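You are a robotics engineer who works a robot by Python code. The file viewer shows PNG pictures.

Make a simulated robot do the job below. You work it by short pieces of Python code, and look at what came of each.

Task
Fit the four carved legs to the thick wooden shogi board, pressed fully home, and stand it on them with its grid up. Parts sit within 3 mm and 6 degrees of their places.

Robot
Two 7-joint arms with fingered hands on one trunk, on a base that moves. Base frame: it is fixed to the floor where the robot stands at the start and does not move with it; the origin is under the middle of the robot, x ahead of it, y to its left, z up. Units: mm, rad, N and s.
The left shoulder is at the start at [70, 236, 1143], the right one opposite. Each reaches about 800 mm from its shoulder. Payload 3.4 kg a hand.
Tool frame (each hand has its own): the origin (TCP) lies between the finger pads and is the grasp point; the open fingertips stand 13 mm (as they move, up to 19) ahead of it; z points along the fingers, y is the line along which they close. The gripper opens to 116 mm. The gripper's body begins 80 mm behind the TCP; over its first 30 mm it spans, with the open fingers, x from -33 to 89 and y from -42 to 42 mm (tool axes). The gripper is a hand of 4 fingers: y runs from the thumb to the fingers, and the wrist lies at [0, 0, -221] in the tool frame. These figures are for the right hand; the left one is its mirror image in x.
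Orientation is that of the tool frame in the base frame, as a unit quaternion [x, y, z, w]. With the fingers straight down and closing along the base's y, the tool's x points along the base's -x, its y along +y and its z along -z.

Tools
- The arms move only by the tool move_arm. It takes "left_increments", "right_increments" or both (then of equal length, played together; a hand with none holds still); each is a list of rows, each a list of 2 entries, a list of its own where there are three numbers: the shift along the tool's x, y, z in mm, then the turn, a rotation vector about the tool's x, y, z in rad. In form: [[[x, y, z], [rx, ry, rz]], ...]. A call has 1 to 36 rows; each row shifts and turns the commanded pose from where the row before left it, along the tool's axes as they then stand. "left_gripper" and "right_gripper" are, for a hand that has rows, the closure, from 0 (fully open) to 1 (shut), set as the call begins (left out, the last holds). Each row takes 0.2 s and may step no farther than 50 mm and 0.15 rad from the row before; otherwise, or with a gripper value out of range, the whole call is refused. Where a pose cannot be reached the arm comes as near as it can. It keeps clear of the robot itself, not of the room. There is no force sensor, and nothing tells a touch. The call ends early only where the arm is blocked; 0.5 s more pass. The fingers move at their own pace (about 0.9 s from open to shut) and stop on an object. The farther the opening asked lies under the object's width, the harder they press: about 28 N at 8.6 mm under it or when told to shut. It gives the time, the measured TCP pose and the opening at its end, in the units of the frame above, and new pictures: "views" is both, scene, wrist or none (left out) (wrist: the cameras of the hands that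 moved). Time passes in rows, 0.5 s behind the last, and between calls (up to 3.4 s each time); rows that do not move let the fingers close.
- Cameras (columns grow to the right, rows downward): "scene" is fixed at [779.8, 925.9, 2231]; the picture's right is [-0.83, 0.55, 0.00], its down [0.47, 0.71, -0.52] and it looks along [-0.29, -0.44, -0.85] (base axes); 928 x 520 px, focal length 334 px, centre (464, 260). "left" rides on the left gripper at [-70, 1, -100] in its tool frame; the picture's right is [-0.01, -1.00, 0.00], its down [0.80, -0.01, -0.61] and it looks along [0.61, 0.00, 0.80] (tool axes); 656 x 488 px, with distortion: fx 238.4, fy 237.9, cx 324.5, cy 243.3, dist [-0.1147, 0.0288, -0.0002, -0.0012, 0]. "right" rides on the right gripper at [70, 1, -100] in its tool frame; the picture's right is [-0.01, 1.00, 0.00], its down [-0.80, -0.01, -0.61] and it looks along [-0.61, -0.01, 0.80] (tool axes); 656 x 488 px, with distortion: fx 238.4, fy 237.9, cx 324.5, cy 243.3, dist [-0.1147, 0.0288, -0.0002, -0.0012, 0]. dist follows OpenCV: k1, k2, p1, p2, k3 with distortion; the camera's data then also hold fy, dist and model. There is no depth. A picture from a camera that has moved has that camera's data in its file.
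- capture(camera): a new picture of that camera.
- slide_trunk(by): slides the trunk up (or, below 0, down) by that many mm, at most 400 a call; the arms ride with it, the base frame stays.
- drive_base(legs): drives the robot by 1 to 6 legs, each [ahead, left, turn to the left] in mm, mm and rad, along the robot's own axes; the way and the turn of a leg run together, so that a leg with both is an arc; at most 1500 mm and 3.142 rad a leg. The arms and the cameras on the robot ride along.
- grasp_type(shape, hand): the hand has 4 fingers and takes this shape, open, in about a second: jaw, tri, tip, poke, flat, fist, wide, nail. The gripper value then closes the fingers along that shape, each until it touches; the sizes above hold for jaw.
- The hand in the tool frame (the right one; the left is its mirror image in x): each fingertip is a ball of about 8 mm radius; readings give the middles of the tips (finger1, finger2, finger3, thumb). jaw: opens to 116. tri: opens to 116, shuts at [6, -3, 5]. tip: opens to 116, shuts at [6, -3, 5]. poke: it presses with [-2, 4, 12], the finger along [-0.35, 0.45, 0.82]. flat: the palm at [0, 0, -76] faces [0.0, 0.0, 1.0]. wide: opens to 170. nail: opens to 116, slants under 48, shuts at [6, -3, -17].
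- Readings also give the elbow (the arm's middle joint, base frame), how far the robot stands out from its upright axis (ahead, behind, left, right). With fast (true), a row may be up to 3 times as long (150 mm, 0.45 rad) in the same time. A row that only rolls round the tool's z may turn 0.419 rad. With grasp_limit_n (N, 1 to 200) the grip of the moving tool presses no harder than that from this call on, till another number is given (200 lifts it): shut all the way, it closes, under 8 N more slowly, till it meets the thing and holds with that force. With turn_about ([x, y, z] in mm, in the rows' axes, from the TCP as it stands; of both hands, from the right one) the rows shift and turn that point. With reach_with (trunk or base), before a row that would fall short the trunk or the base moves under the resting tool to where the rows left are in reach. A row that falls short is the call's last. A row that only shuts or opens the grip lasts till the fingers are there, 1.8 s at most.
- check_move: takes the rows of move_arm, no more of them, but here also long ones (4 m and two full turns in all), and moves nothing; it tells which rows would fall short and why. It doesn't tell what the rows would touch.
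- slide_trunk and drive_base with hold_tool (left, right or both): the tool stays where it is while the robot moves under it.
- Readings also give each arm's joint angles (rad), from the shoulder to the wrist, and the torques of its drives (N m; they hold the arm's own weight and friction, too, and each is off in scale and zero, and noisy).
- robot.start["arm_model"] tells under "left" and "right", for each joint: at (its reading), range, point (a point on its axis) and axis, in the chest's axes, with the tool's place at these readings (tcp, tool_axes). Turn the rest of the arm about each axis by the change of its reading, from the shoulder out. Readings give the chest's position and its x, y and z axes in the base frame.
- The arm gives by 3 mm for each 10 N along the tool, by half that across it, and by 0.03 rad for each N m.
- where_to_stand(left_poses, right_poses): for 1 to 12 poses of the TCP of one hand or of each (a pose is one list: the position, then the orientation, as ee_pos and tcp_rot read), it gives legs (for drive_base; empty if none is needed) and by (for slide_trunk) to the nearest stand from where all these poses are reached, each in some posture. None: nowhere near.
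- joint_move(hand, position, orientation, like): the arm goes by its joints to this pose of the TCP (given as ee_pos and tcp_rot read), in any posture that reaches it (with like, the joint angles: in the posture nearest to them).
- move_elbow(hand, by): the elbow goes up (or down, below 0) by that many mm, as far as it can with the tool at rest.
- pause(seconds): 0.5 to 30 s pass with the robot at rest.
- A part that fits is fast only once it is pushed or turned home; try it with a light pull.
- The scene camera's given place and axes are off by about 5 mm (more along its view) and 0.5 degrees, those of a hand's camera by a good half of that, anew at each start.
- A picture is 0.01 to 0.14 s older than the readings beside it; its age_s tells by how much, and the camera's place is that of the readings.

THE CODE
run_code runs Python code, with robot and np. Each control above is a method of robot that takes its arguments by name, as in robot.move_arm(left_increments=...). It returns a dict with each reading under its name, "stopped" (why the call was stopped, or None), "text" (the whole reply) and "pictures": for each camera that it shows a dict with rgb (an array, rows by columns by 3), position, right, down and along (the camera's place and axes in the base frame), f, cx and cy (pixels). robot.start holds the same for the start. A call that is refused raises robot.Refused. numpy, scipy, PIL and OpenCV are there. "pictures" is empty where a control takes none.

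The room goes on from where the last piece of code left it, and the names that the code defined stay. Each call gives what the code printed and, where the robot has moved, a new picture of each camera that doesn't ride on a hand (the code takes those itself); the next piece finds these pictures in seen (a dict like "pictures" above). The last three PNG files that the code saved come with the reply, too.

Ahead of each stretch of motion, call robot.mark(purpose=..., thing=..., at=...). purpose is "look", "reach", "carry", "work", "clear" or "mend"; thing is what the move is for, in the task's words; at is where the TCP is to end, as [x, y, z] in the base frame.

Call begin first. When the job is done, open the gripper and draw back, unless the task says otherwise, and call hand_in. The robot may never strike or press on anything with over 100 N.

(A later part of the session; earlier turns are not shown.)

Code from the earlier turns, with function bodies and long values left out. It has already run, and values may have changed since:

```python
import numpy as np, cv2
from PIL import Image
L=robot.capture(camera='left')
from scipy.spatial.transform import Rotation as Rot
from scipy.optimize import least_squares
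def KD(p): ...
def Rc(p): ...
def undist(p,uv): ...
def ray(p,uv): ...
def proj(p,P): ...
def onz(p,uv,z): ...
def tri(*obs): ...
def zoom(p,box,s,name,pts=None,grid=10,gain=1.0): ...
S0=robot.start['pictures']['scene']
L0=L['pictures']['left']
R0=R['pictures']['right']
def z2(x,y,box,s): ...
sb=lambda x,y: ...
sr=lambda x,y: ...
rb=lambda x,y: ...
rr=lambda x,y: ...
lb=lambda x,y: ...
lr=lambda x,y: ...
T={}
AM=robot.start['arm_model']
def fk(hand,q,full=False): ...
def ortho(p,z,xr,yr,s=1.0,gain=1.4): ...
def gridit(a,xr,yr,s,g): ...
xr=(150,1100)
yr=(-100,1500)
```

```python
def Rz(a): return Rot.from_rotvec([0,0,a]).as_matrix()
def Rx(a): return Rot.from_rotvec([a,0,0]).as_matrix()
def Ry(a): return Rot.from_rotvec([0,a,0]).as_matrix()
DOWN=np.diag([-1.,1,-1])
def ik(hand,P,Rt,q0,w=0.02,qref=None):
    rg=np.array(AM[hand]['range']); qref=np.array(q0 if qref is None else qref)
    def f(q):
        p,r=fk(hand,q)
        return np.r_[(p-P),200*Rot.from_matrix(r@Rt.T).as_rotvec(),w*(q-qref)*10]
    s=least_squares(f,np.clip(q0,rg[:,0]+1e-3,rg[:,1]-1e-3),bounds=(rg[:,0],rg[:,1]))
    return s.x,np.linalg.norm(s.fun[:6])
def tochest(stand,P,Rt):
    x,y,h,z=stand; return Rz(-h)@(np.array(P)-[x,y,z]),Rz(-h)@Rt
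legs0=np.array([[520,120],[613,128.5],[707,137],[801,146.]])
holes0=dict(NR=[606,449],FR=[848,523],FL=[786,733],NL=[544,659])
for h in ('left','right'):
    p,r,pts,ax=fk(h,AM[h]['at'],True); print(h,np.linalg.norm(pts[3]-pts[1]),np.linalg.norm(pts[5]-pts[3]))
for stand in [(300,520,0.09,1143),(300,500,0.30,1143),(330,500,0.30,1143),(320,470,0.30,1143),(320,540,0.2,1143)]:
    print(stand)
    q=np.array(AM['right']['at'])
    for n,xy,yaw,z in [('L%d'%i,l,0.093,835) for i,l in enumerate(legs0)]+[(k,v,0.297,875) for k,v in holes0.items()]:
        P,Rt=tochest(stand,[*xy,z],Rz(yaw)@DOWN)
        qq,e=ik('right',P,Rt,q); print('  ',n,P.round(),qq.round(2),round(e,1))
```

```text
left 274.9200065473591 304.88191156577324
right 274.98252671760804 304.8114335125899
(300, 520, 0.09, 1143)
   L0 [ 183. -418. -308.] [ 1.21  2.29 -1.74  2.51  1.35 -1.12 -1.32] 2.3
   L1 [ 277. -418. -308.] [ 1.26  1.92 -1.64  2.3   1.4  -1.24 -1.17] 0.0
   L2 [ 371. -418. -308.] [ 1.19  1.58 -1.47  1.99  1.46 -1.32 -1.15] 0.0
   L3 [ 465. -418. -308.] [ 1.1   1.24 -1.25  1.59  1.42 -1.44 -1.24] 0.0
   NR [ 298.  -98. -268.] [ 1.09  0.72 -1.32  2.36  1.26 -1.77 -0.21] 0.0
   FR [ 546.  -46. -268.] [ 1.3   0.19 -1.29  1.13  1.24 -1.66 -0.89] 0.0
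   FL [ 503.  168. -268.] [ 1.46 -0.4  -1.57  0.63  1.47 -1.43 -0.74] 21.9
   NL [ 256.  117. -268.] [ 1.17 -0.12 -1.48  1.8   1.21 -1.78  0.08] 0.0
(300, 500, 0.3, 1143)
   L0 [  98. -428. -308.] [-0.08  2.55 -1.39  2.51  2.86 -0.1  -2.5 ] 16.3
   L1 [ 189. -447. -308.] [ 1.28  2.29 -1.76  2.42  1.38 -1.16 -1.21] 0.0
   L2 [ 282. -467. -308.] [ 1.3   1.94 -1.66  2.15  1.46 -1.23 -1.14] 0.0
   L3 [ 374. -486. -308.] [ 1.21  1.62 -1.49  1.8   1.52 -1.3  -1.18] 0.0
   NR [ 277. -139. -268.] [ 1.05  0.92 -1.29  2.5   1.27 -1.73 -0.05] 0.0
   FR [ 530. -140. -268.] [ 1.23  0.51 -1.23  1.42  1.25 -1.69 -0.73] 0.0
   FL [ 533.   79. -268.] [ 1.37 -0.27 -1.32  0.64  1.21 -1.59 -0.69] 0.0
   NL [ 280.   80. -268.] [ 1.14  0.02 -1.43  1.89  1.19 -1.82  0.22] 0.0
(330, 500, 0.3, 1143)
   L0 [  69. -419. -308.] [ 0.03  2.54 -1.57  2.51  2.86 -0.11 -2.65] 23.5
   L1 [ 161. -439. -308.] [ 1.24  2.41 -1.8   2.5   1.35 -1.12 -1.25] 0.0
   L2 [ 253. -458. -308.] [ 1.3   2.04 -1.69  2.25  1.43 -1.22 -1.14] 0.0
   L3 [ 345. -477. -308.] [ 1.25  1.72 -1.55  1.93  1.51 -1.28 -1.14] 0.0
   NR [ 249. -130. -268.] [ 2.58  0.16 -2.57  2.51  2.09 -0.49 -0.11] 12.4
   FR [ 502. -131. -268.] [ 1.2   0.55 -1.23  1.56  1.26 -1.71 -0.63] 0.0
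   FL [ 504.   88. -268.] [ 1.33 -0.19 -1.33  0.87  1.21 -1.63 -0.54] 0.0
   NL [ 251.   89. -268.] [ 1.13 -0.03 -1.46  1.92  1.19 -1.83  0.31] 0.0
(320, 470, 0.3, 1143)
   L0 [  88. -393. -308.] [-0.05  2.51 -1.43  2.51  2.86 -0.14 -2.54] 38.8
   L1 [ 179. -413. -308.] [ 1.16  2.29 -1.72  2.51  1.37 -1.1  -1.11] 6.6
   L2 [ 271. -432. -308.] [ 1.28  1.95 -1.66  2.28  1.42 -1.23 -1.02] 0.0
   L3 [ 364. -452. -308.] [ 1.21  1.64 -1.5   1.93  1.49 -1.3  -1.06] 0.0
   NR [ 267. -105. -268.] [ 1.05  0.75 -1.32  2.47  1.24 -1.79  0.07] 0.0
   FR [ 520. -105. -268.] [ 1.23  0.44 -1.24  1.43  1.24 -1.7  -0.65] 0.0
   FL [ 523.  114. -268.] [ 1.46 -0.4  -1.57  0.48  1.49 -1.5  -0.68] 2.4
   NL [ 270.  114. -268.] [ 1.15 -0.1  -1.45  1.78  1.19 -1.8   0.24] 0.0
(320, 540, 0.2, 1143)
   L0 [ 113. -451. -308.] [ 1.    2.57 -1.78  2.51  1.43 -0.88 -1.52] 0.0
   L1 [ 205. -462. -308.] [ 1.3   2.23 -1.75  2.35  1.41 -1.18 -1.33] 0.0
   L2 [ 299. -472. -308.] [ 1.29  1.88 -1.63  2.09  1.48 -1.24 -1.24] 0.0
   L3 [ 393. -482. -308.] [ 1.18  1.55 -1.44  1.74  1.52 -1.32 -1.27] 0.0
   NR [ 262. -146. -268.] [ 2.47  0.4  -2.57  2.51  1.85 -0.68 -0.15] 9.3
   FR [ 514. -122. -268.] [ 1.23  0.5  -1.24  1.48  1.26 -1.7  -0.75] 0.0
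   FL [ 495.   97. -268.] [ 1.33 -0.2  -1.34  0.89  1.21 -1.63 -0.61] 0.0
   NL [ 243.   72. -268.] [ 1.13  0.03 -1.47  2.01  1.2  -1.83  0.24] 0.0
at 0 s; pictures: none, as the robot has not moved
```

```python
def wd(q4):
    q=np.array(AM['right']['at']); q[3]=q4; p,r,pts,ax=fk('right',q,True); return np.linalg.norm(pts[5]-pts[1])
print([(a,round(wd(a))) for a in (0.04,.2,.4,.6,.8,1,1.5,2,2.3,2.4,2.51)])
W=[(*l,z+221) for l in legs0 for z in (835,930)]+[(*v,z+221) for v in holes0.values() for z in (870,935)]
W=np.array(W); res=[]
for x in range(200,345,10):
  for y in range(400,620,10):
    for h in np.arange(0.0,0.45,0.05):
      for z in (1143,1200,1250,1300):
        sh=np.array([x,y,z])+Rz(h)@[67,-238,0]
        d=np.linalg.norm(W-sh,axis=1)
        res.append((min(d.min()-228,572-d.max()),x,y,round(h,2),z))
res.sort(reverse=True)
for z in (1143,1200,1250,1300): print([np.round(r,2).tolist() for r in res if r[4]==z][:5])
print([np.round(r,2).tolist() for r in res if r[3]==0.3][:8])
print('cabinet',onz(S0,(345,246),0),onz(S0,(425,192),0), onz(R0,(161,164),0))
for z in (800,850,900): print(z,onz(S0,(304,177),z),onz(S0,(417,122),z))
```

```text
[(0.04, 578), (0.2, 580), (0.4, 577), (0.6, 568), (0.8, 554), (1, 534), (1.5, 462), (2, 361), (2.3, 289), (2.4, 264), (2.51, 235)]
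[[27.44, 200.0, 600.0, 0.4, 1143.0], [26.88, 210.0, 610.0, 0.35, 1143.0], [25.98, 200.0, 610.0, 0.4, 1143.0], [25.82, 220.0, 610.0, 0.3, 1143.0], [24.15, 210.0, 600.0, 0.35, 1143.0]]
[[26.02, 200.0, 610.0, 0.4, 1200.0], [22.39, 220.0, 600.0, 0.35, 1200.0], [22.01, 230.0, 610.0, 0.3, 1200.0], [21.9, 210.0, 590.0, 0.4, 1200.0], [21.78, 210.0, 610.0, 0.35, 1200.0]]
[[24.93, 230.0, 610.0, 0.35, 1250.0], [24.01, 220.0, 610.0, 0.4, 1250.0], [23.31, 220.0, 600.0, 0.4, 1250.0], [21.58, 210.0, 610.0, 0.4, 1250.0], [20.62, 240.0, 610.0, 0.3, 1250.0]]
[[25.89, 240.0, 610.0, 0.4, 1300.0], [24.13, 270.0, 610.0, 0.3, 1300.0], [23.85, 260.0, 600.0, 0.35, 1300.0], [23.31, 250.0, 600.0, 0.4, 1300.0], [22.79, 250.0, 610.0, 0.35, 1300.0]]
[[25.82, 220.0, 610.0, 0.3, 1143.0], [24.13, 270.0, 610.0, 0.3, 1300.0], [22.01, 230.0, 610.0, 0.3, 1200.0], [21.18, 230.0, 590.0, 0.3, 1143.0], [20.62, 240.0, 610.0, 0.3, 1250.0], [20.53, 230.0, 600.0, 0.3, 1143.0], [19.99, 280.0, 590.0, 0.3, 1300.0], [19.71, 220.0, 600.0, 0.3, 1143.0]]
cabinet [ 753.938 -849.765    0.   ] [  -72.388 -1000.493     0.   ] [ 766.926 -815.741    0.   ]
800 [ 771.66  -806.944  800.   ] [ -36.271 -885.824  800.   ]
850 [ 771.945 -746.397  850.   ] [  -7.757 -822.521  850.   ]
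900 [ 772.229 -685.85   900.   ] [  20.757 -759.218  900.   ]
at 0 s; pictures: none, as the robot has not moved
```

```python
from scipy.spatial.transform import Slerp
def sideR(hand,th,phi=0.):
    # robot-relative; hand points inward, pitched down th, rolled phi about the robot's y axis (camera to the robot at phi=0)
    s=1 if hand=='right' else -1
    z=np.array([0,s*np.cos(th),-np.sin(th)]); x=np.array([-s,0,0.]); y=np.cross(z,x)
    return Ry(phi)@np.c_[x,y,z]
def follow(hand,q,poses,chz=1143,verbose=True):
    out=[]
    for P,Rt in poses:
        q,e=ik(hand,np.array(P)-[0,0,chz],Rt,q); out.append(q)
        if verbose: print('  ',np.round(P),q.round(2),round(e,1),'elbow',(fk(hand,q,True)[2][3]+[0,0,chz]).round())
    return out
qL=np.array(AM['left']['at'])
Rl=sideR('left',0.35)
for sg in (1,-1):
    print(sg)
    poses=[]
    for s in np.linspace(0,1,9):
        Rt=Rx(-s*(np.pi/2-0.35))@Rz(sg*np.pi*s)@DOWN
        poses.append(((1-s)*np.array([416,396,1020])+s*np.array([290,170,930]),Rt))
    o=follow('left',qL,poses); print(np.abs(Rt-Rl).max())
    if sg==1: o1=o
    else: o2=o
```

```text
1
   [ 416.  396. 1020.] [ 0.99  1.29 -0.6   1.83  1.53 -2.01  2.03] 0.0 elbow [ 156.  493. 1114.]
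   [ 400.  368. 1009.] [ 0.91  1.4  -0.59  1.9   1.72 -1.85  2.46] 0.0 elbow [ 131.  501. 1124.]
   [384. 340. 998.] [ 0.85  1.52 -0.63  1.97  1.91 -1.65  2.84] 0.0 elbow [ 105.  507. 1142.]
   [369. 311. 986.] [ 0.16  1.92 -0.22  2.04  2.32 -1.23  3.  ] 0.0 elbow [  80.  493. 1236.]
   [353. 283. 975.] [ 0.02  2.23 -0.34  2.11  2.79 -0.98  3.  ] 0.0 elbow [  90.  456. 1304.]
   [337. 255. 964.] [ 0.18  2.1  -0.65  2.18  2.86 -0.91  3.  ] 48.4 elbow [  68.  479. 1269.]
   [322. 226. 952.] [ 0.62  1.99 -1.27  2.29  2.86 -0.8   3.  ] 100.6 elbow [  24.  495. 1218.]
   [306. 198. 941.] [ 1.12  2.07 -2.05  2.48  2.86 -0.59  3.  ] 144.8 elbow [ -36.  487. 1179.]
   [290. 170. 930.] [ 1.37  2.15 -2.57  2.51  2.86 -0.54  3.  ] 182.9 elbow [ -72.  472. 1148.]
1.6653345369377348e-16
-1
   [ 416.  396. 1020.] [ 0.99  1.29 -0.6   1.83  1.53 -2.01  2.03] 0.0 elbow [ 156.  493. 1114.]
   [ 400.  368. 1009.] [ 0.89  1.39 -0.57  1.9   1.72 -1.85  1.68] 0.0 elbow [ 132.  501. 1123.]
   [384. 340. 998.] [ 0.82  1.52 -0.6   1.97  1.91 -1.65  1.27] 0.0 elbow [ 105.  507. 1141.]
   [369. 311. 986.] [ 0.79  1.64 -0.69  2.04  2.08 -1.45  0.81] 0.0 elbow [  81.  508. 1161.]
   [353. 283. 975.] [ 0.8   1.73 -0.82  2.11  2.24 -1.28  0.32] 0.0 elbow [  65.  508. 1173.]
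   [337. 255. 964.] [ 0.83  1.77 -0.97  2.17  2.38 -1.14 -0.2 ] 0.0 elbow [  54.  507. 1178.]
   [322. 226. 952.] [ 0.85  1.79 -1.12  2.22  2.51 -1.03 -0.75] 0.0 elbow [  49.  507. 1176.]
   [306. 198. 941.] [ 0.87  1.77 -1.28  2.25  2.64 -0.94 -1.32] 0.0 elbow [  51.  508. 1168.]
   [290. 170. 930.] [ 0.86  1.72 -1.43  2.26  2.78 -0.87 -1.92] 0.0 elbow [  59.  509. 1156.]
1.6653345369377348e-16
at 0 s; pictures: none, as the robot has not moved
```

```python
for chz in (1100,980):
  for sg in (1,-1):
    print(chz,sg)
    poses=[]
    for s in np.linspace(0,1,7):
        th=0.28
        zc=787+(120+753-787)*s+ 130*np.sin(np.pi*s)
        Rt=sideR('left',th*(1-s),sg*np.pi*s)
        poses.append(([450,180,zc],Rt))
    follow('left',o2[-1],poses,chz)
```

```text
1100 1
   [450. 180. 787.] [ 0.89  1.05 -1.43  1.36  2.81 -1.13 -2.01] 0.0 elbow [ 195.  457. 1003.]
   [450. 180. 866.] [ 1.07  1.08 -1.48  1.4   2.86 -1.29 -1.38] 0.0 elbow [ 203.  462. 1030.]
   [450. 180. 928.] [ 1.    1.09 -1.26  1.43  2.86 -1.39 -0.74] 0.0 elbow [ 198.  464. 1027.]
   [450. 180. 960.] [ 0.84  1.09 -1.02  1.47  2.86 -1.4  -0.15] 0.0 elbow [ 188.  465. 1013.]
   [450. 180. 957.] [ 0.69  1.09 -0.88  1.51  2.86 -1.35  0.36] 0.0 elbow [ 175.  466. 1000.]
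   [450. 180. 924.] [ 0.61  1.08 -0.88  1.5   2.86 -1.3   0.81] 0.0 elbow [167. 466. 991.]
   [450. 180. 873.] [ 0.63  1.05 -1.01  1.42  2.86 -1.29  1.22] 0.0 elbow [172. 460. 984.]
1100 -1
   [450. 180. 787.] [ 0.89  1.05 -1.43  1.36  2.81 -1.13 -2.01] 0.0 elbow [ 195.  457. 1003.]
   [450. 180. 866.] [ 0.81  1.23 -1.24  1.64  2.86 -1.   -2.42] 0.0 elbow [ 157.  484. 1028.]
   [450. 180. 928.] [ 0.52  1.27 -0.82  1.76  2.86 -0.99 -2.83] 0.0 elbow [ 134.  490. 1024.]
   [450. 180. 960.] [ 0.14  0.92 -0.15  1.75  2.46 -1.19 -3.  ] 0.0 elbow [119. 449. 938.]
   [450. 180. 957.] [ 0.35 -0.02  0.54  1.76  1.62 -2.01 -3.  ] 29.5 elbow [186. 244. 853.]
   [450. 180. 924.] [ 0.33  0.03  0.49  1.94  1.62 -2.01 -3.  ] 129.7 elbow [179. 257. 851.]
   [450. 180. 873.] [ 0.6   1.04 -0.96  1.42 -0.31  1.29 -1.91] 0.0 elbow [170. 459. 980.]
980 1
   [450. 180. 787.] [ 1.07  1.24 -1.37  1.64  2.77 -1.11 -1.73] 0.0 elbow [171. 484. 931.]
   [450. 180. 866.] [ 1.24  1.21 -1.38  1.59  2.85 -1.29 -1.09] 0.0 elbow [185. 480. 947.]
   [450. 180. 928.] [ 1.12  1.16 -1.09  1.56  2.86 -1.39 -0.44] 0.0 elbow [191. 475. 935.]
   [450. 180. 960.] [ 0.95  1.13 -0.84  1.59  2.86 -1.37  0.16] 0.0 elbow [188. 473. 918.]
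   [450. 180. 957.] [ 0.79  1.14 -0.7   1.64  2.86 -1.3   0.68] 0.0 elbow [175. 476. 906.]
   [450. 180. 924.] [ 0.68  1.18 -0.68  1.68  2.86 -1.24  1.11] 0.0 elbow [161. 480. 900.]
   [450. 180. 873.] [ 0.66  1.19 -0.79  1.66  2.86 -1.22  1.51] 0.0 elbow [157. 481. 899.]
980 -1
   [450. 180. 787.] [ 1.07  1.24 -1.37  1.64  2.77 -1.11 -1.73] 0.0 elbow [171. 484. 931.]
   [450. 180. 866.] [ 1.08  1.38 -1.25  1.83  2.86 -1.   -2.13] 0.0 elbow [140. 498. 953.]
   [450. 180. 928.] [ 0.67  1.38 -0.69  1.89  2.86 -0.98 -2.52] 0.0 elbow [127. 500. 941.]
   [450. 180. 960.] [ 0.54  1.31 -0.48  1.87  2.86 -1.02 -2.97] 0.0 elbow [132. 495. 922.]
   [450. 180. 957.] [ 0.38  0.56  0.16  1.81  2.14 -1.48 -3.  ] 0.0 elbow [178. 384. 779.]
   [450. 180. 924.] [ 0.54  0.02  0.51  1.92  1.69 -2.01 -3.  ] 70.3 elbow [229. 255. 759.]
   [450. 180. 873.] [ 0.49  0.1   0.46  2.14  1.66 -2.01 -3.  ] 174.3 elbow [218. 275. 755.]
at 0 s; pictures: none, as the robot has not moved
```

```python
ST={'last':robot.start}; CMD={}; LOG=[]
def pose(hand,r=None):
    r=r or ST['last']
    return np.array(r[hand+'_ee_pos'],float),Rot.from_quat(r[hand+'_tcp_rot']).as_matrix()
def sync(*hands):
    for h in hands or ('left','right'): CMD[h]=pose(h)
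sync()
def bez(pts,s):
    pts=[np.array(p,float) for p in pts]
    while len(pts)>1: pts=[(1-s)*a+s*b for a,b in zip(pts[:-1],pts[1:])]
    return pts[0]
def slerp(Ra,Rb,s): return Ra@Rot.from_rotvec(s*Rot.from_matrix(Ra.T@Rb).as_rotvec()).as_matrix()
def timelaw(funs,vmax=45.,wmax=0.135,ramp=2.5,n=None):
    # funs: hand->f(s)->(P,R); returns s values, with an even pace and soft ends
    ss=np.linspace(0,1,201); cost=np.zeros(200)
    for f in funs.values():
        ps=[f(s) for s in ss]
        c=np.array([max(np.linalg.norm(b[0]-a[0])/vmax,Rot.from_matrix(a[1].T@b[1]).magnitude()/wmax) for a,b in zip(ps[:-1],ps[1:])])
        cost=np.maximum(cost,c)
    C=np.r_[0,np.cumsum(cost+1e-9)]; tot=C[-1]
    N=n or max(2,int(np.ceil(tot+min(ramp,np.sqrt(tot*ramp)*2-tot if tot<ramp else ramp))))
    t=np.linspace(0,N,2001); rp=min(ramp,N/2)
    v=np.clip(np.minimum(t,N-t)/rp,0,1); d=np.cumsum(v); d=d/d[-1]*tot
    return np.interp(np.interp(np.arange(1,N+1),t,d),C,ss)
def torows(start,poses):
    P,Rm=start; rows=[]
    for p,r in poses:
        rows.append([(Rm.T@(p-P)).round(3).tolist(),Rot.from_matrix(Rm.T@r).as_rotvec().round(5).tolist()]); P,Rm=p,r
    return rows
def plan(funs,**kw):
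    ss=timelaw(funs,**kw); return {h:[f(s) for s in ss] for h,f in funs.items()}
def curve(hand,ctrl,Rb=None,rs=(0,1)):
    P0,R0_=CMD[hand]; Rb=R0_ if Rb is None else Rb
    def f(s):
        u=np.clip((s-rs[0])/(rs[1]-rs[0]),0,1)
        return bez([P0]+list(ctrl),s),slerp(R0_,Rb,u)
    return f
def check(pl):
    r=robot.check_move(**{h+'_increments':torows(CMD[h],p) for h,p in pl.items()}); print(r['text']); return r
def brief(r):
    s='t %.1f stopped %s'%(r['t'],r['stopped'])
    for h in ('left','right'):
        P,Rm=pose(h,r); c=CMD[h]
        s+='\n %s pos %s err %s rot err %s w %.1f q %s'%(h,P.round(1),(P-c[0]).round(1),Rot.from_matrix(Rm@c[1].T).as_rotvec().round(3),r[h+'_width'],np.round(r[h+'_joint angles'],2))
    print(s)
def run(pl,**kw):
    r=robot.move_arm(**{h+'_increments':torows(CMD[h],p) for h,p in pl.items()},**kw)
    ST['last']=r; LOG.append(r)
    for h,p in pl.items(): CMD[h]=p[-1]
    brief(r)
    if r['stopped']: print(r['text'])
    return r
PICS=[]
def snap(cam,tag):
    r=robot.capture(camera=cam); p=r['pictures'][cam]; p['tag']=tag; p['cam']=cam
    if cam!='scene':
        src=r if cam+'_ee_pos' in r else ST['last']
        p['tcp']=pose(cam,src); p['tips']=np.array(src[cam+'_fingertips'])
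    PICS.append(p); return p
def show(p,name,s=2,gain=1.2):
    zoom(p,(0,0,p['rgb'].shape[1],p['rgb'].shape[0]),s,name,grid=50,gain=gain)
for p,c in ((L0,'left'),(R0,'right')):
    p['tcp']=pose(c); p['tips']=np.array(robot.start[c+'_fingertips']); p['cam']=c; p['tag']='start'
print(L.keys())
STAND=(220.,600.,0.30)
rel=lambda P: Rz(-STAND[2])@(np.array(P,float)-[STAND[0],STAND[1],0])
Pr=rel([500,118,985]); print(Pr)
P0l,R0l=CMD['left']
def fl(s):
    Rt=Rx(-s*(np.pi/2-0.35))@Rz(-np.pi*s)@slerp(R0l,DOWN,s)
    return bez([P0l,[400,300,1010],[290,190,935]],s),Rt
pl=plan({'left':fl,'right':curve('right',[[480,-420,1030],Pr],Rz(0.093-0.30)@DOWN)})
print(len(pl['left'])); check(pl)
```

```text
dict_keys(['stopped', 'text', 'taken', 'pictures'])
[ 125.053 -543.218  985.   ]
28
every row is in reach
left fingertips at the last pose, as now bent (base frame): [[270.0, 163.0, 996.0], [308.0, 163.0, 996.0], [308.0, 209.0, 872.0], [270.0, 209.0, 872.0]]
right fingertips at the last pose, as now bent (base frame): [[120.0, -476.0, 980.0], [157.0, -484.0, 980.0], [131.0, -613.0, 981.0], [93.0, -606.0, 980.0]]
at 0 s; pictures: scene
```

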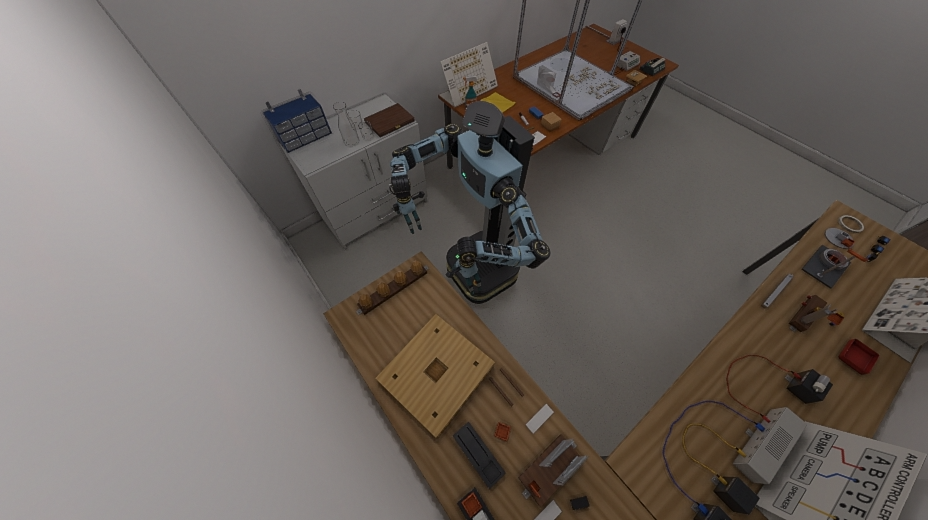

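```python
robot.mark(purpose='reach',thing='first carved leg',at=Pr.round().tolist())
r=run(pl)
R1=snap('right','pre-drive'); L1=snap('left','pre-drive')
show(R1,'a.png'); show(L1,'b.png')
print(r['stands out'])
```

```text
t 6.2 stopped None
 left pos [289.  190.4 935.4] err [-1.   0.4  0.4] rot err [ 0.003 -0.    -0.   ] w 116.0 q [ 0.83  1.79 -1.39  2.25  2.82 -0.94 -1.96]
 right pos [ 126.  -544.7  984.6] err [ 0.9 -1.5 -0.4] rot err [-0.002 -0.004  0.009] w 116.0 q [ 1.57  2.56 -1.35  2.17  1.7  -1.75 -1.74]
[339.0, 263.0, 572.0, 625.0]
at 6 s; pictures: scene, a.png, b.png
```

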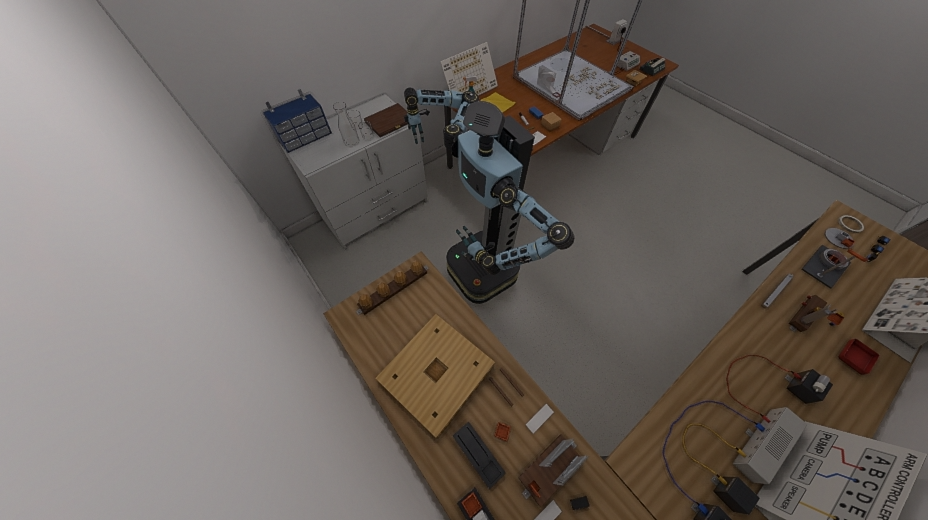

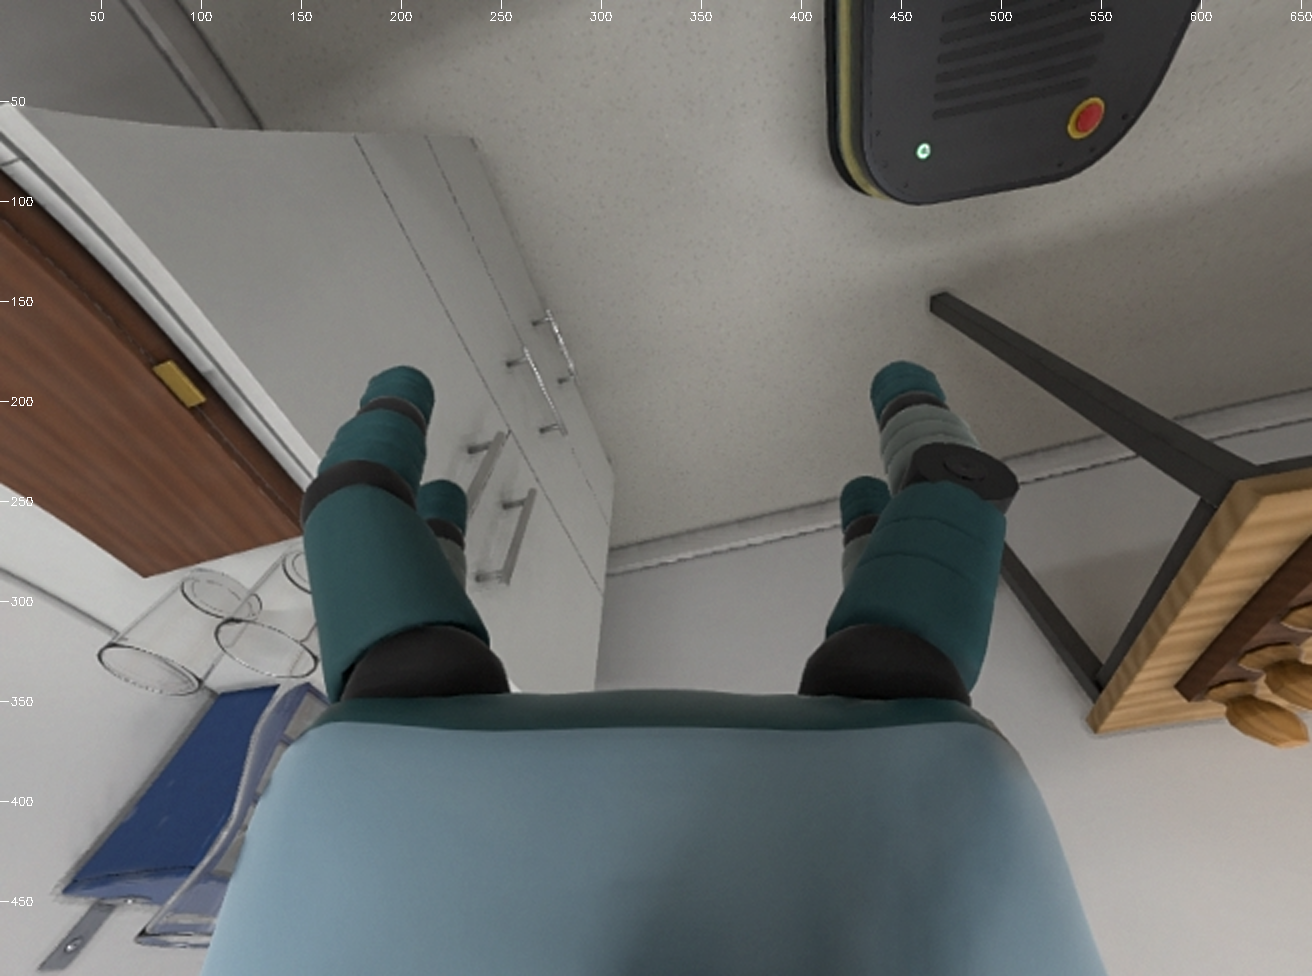

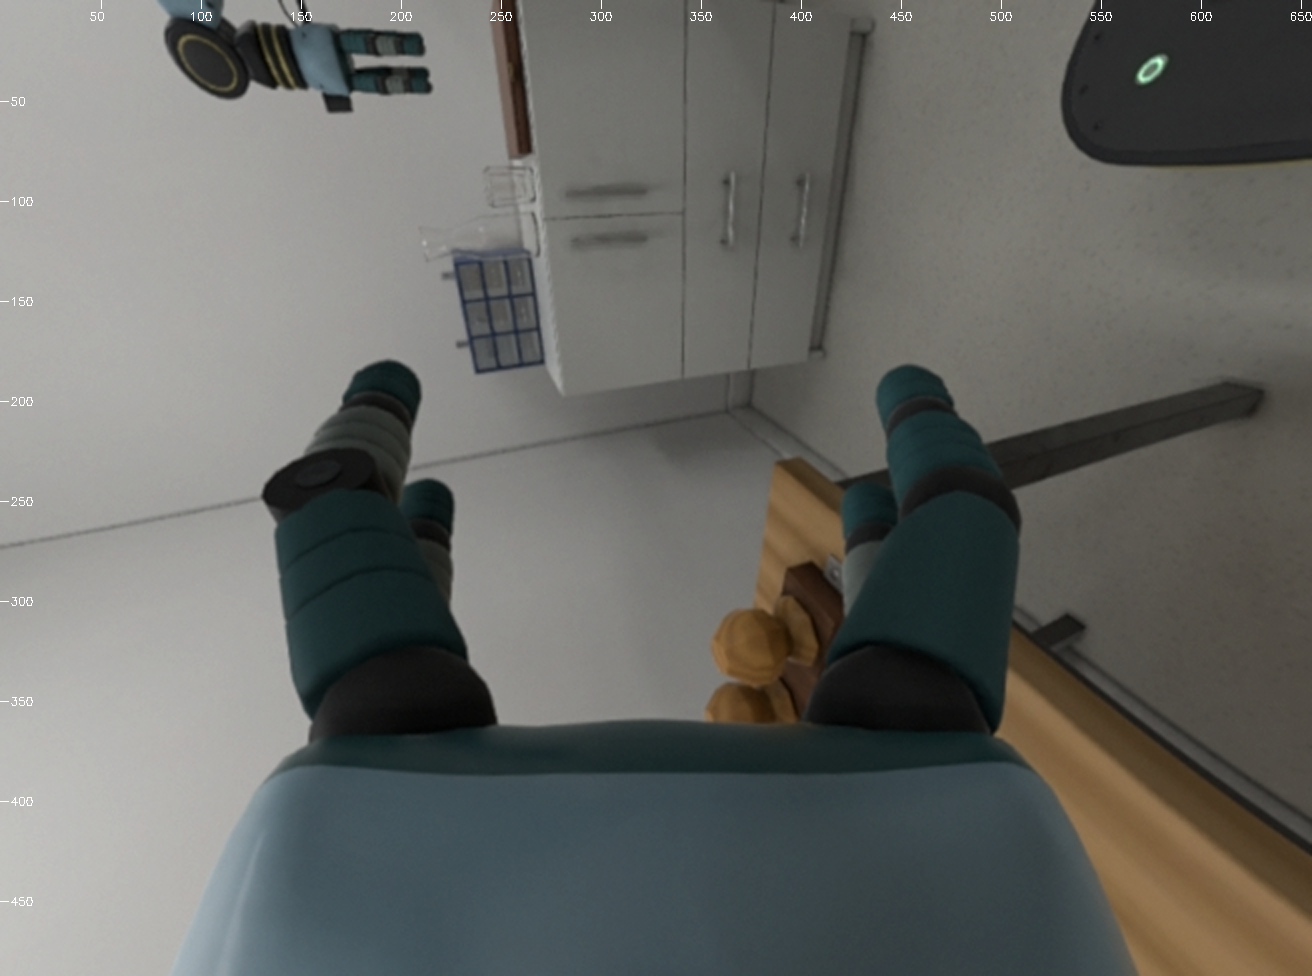

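```python
x,y,h=ST['last']['robot x, y, heading']; print(x,y,h)
th=STAND[2]-h
d=Rz(-h-th/2)@np.array([STAND[0]-x,STAND[1]-y,0])/np.sinc(th/2/np.pi)
robot.mark(purpose='reach',thing='first carved leg',at=[500,118,985])
r=robot.drive_base(legs=[[float(d[0]),float(d[1]),float(th)]]); ST['last']=r; sync(); print(r['text'])
R2=snap('right','over L0'); L2=snap('left','stand')
show(R2,'a.png'); show(L2,'b.png')
```

```text
2.8 0.5 -0.001
t: 9.9
left_ee_pos: [431.5, 885.2, 935.6]
left_tcp_rot: [0.811, 0.126, 0.088, 0.565]
left_width: 116.0
left_shape: jaw
left_fingertips: [[-18.8, 66.3, 5.1], [19.3, 65.9, 4.7], [19.5, -65.4, 5.7], [-18.8, -65.9, 4.4]]
left_joint angles: [0.833, 1.789, -1.384, 2.25, 2.82, -0.941, -1.953]
left_joint torques: [3.21, 6.04, 4.05, 1.75, 0.59, -0.36, 0.06]
left_elbow: [103.1, 1118.2, 1166.6]
right_ee_pos: [499.9, 132.8, 983.7]
right_tcp_rot: [-0.056, 0.998, 0.0, 0.001]
right_width: 116.0
right_shape: jaw
right_fingertips: [[18.9, 65.8, 5.4], [-18.3, 65.8, 5.2], [-18.7, -66.7, 4.9], [19.3, -65.8, 4.7]]
right_joint angles: [1.564, 2.555, -1.347, 2.173, 1.7, -1.747, -1.742]
right_joint torques: [-3.33, 0.43, 6.15, -0.48, 0.08, -0.06, -0.03]
right_elbow: [204.2, 182.2, 1146.6]
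trunk travel left (down, up): [-647.0, 293.0]
robot x, y, heading: [214.2, 613.5, 0.309]
stands out: [339.0, 263.0, 571.0, 626.0]
chest position: [213.7, 615.4, 1141.4]
chest axes: [[0.9525, 0.3046, 0.0002], [-0.3046, 0.9525, 0.0009], [0.0001, -0.0009, 1.0]]
at 10 s; pictures: scene, a.png, b.png
```

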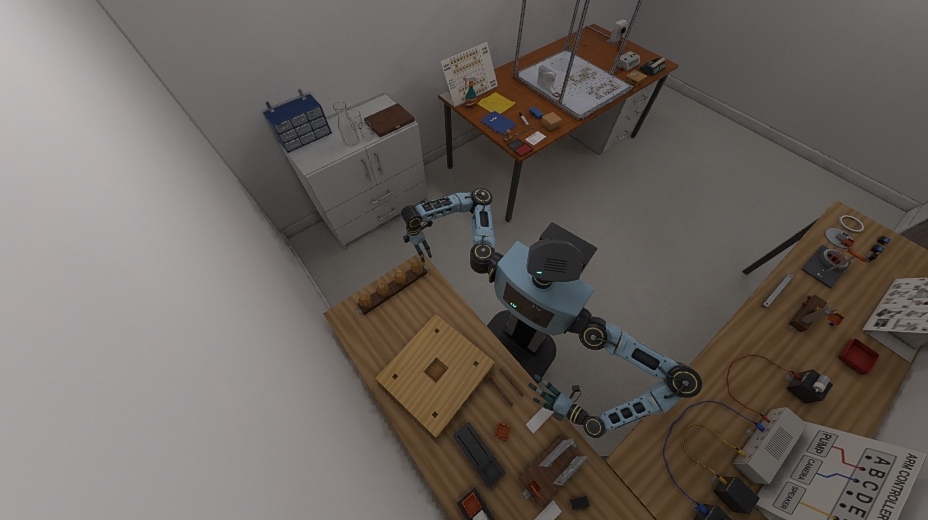

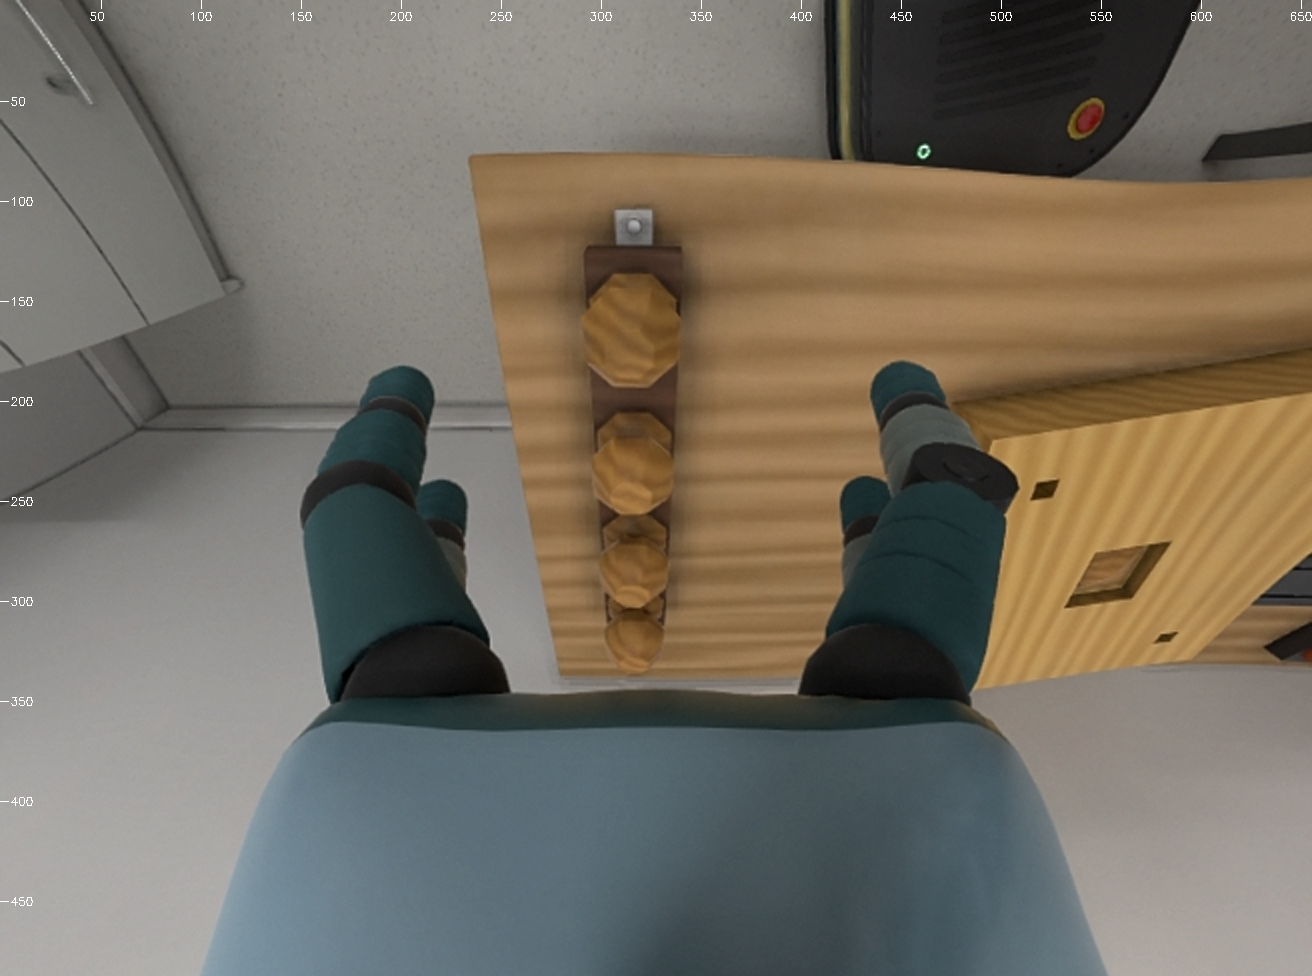

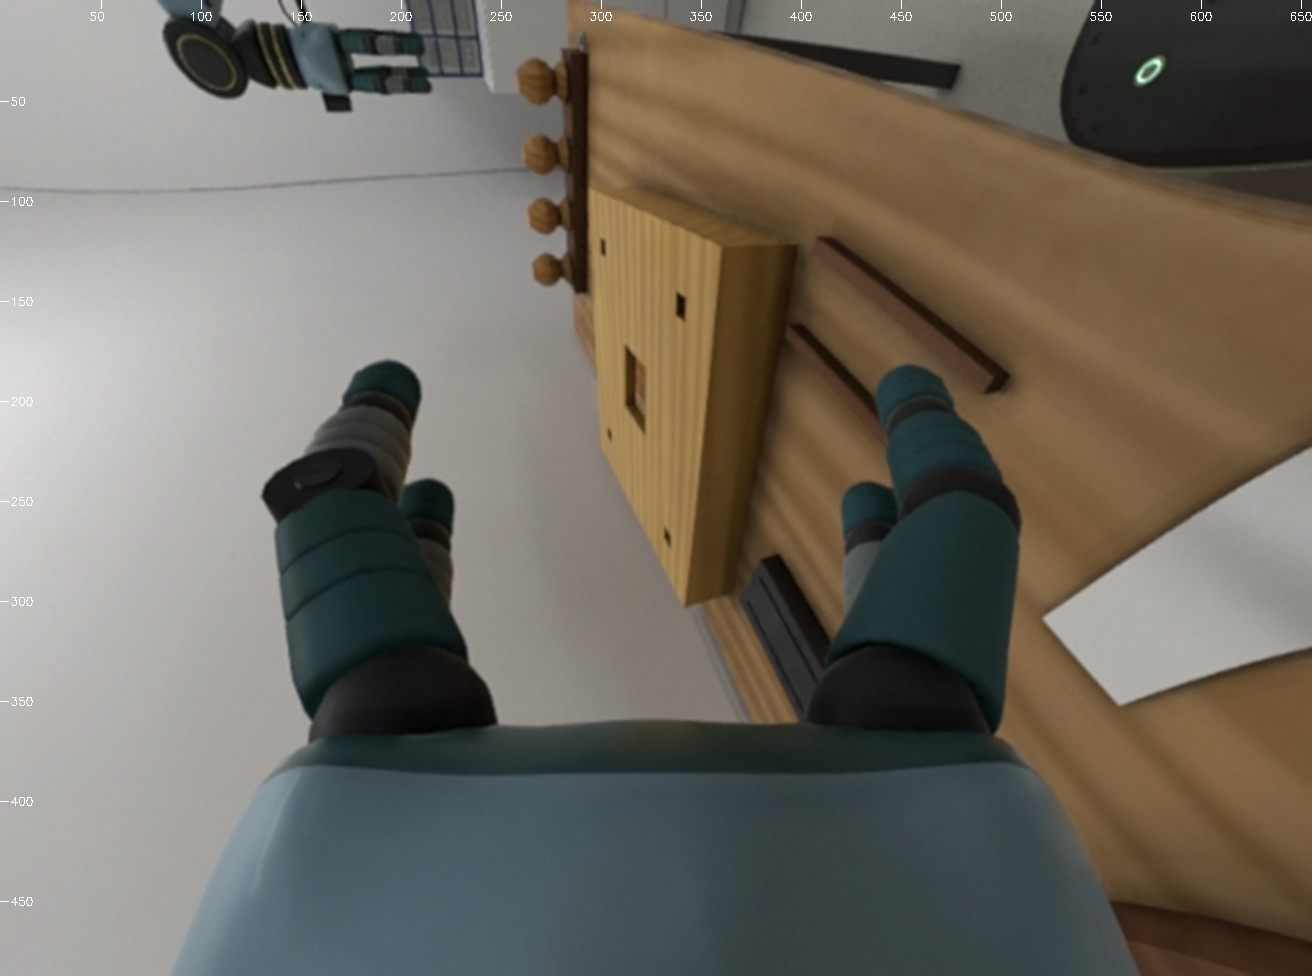

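```python
zoom(R2,(280,95,355,265),8,'a.png',gain=1.5)
zoom(L2,(245,10,310,155),9,'b.png',gain=1.7)
zoom(L1,(340,265,430,365),11,'c.png',gain=1.7)
```

```text
at 10 s; pictures: a.png, b.png, c.png
```

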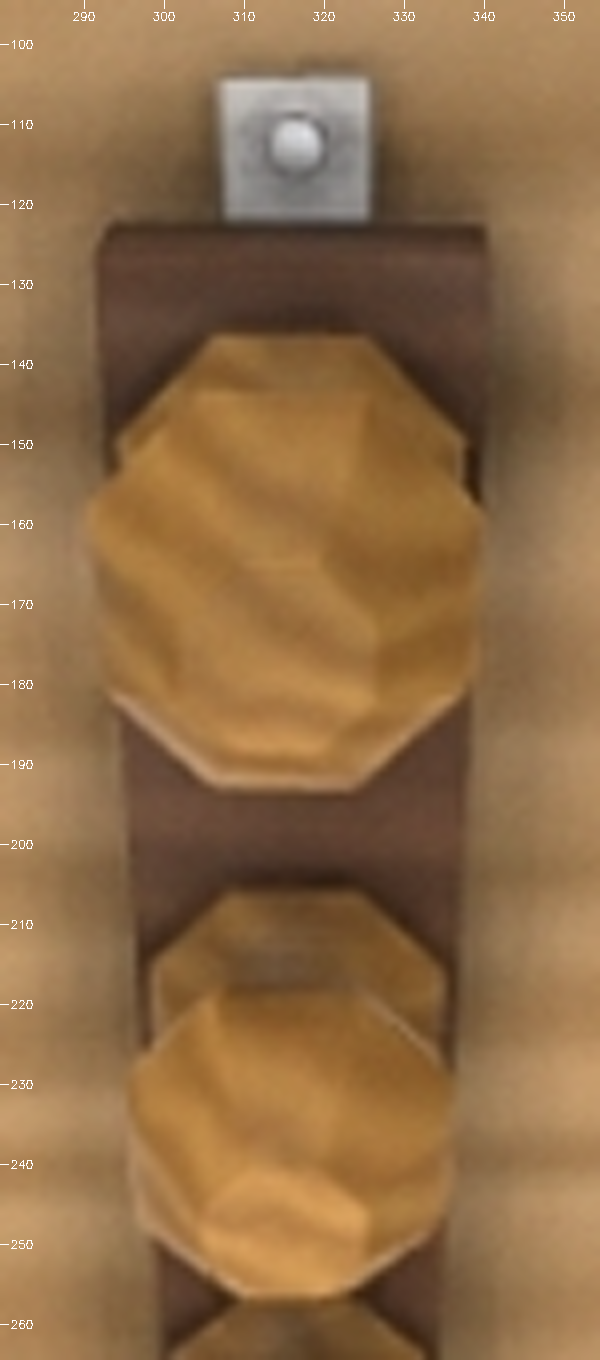

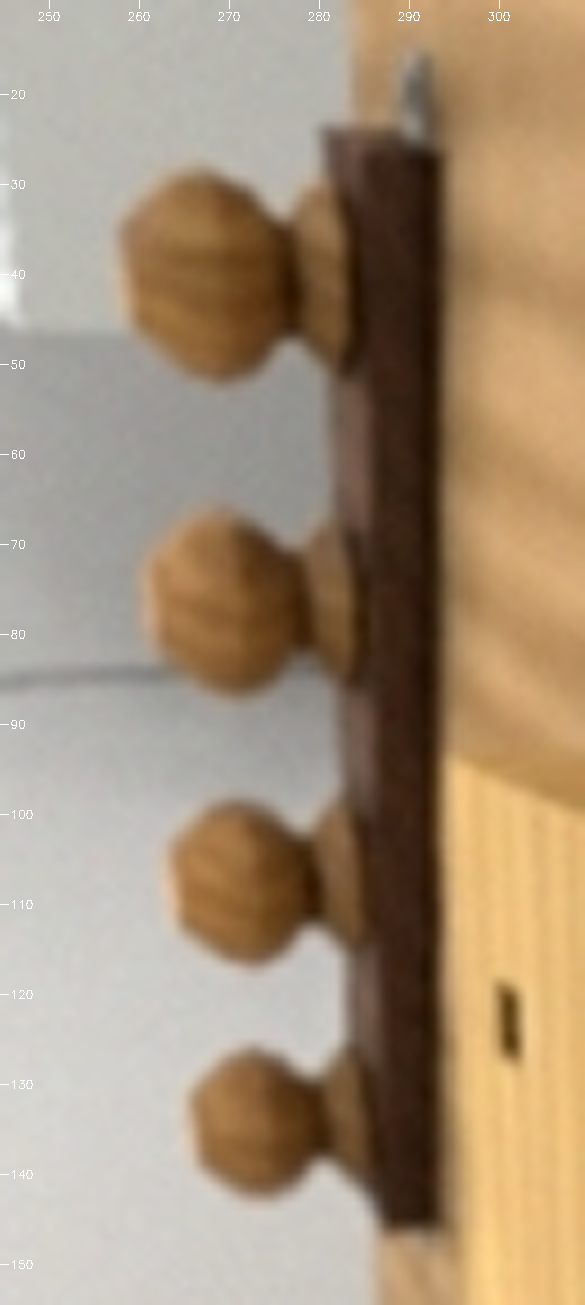

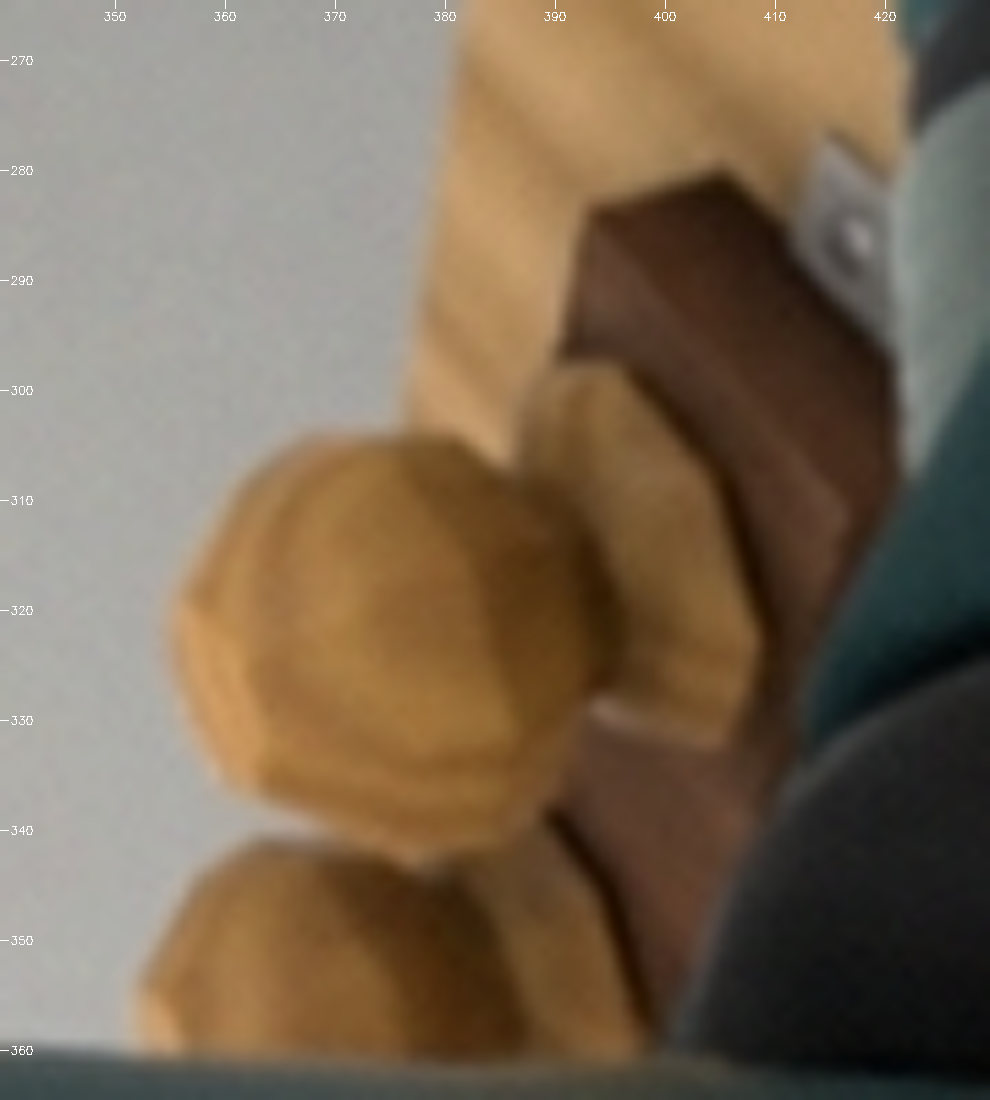

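```python
zoom(R2,(470,165,656,350),6,'a.png',gain=1.3)
zoom(L2,(280,80,420,315),5,'b.png',gain=1.5)
for p in (L0,L1,L2,R0,R1,R2):
    P,Rm=p['tcp']; print(p['cam'],Rm.T@(p['position']-P),Rot.from_matrix(Rm.T@Rc(p).T).as_rotvec())
```

```text
left [-70.703   3.003 -98.648] [-0.509  0.51  -1.519]
left [ -69.4     -0.417 -101.608] [-0.51   0.515 -1.518]
left [-68.612  -0.462 -98.888] [-0.511  0.516 -1.519]
right [  69.603    1.361 -100.003] [-0.508 -0.513  1.516]
right [ 70.195  -0.575 -97.493] [-0.507 -0.512  1.521]
right [ 69.242   1.768 -97.639] [-0.507 -0.515  1.521]
at 10 s; pictures: a.png, b.png
```

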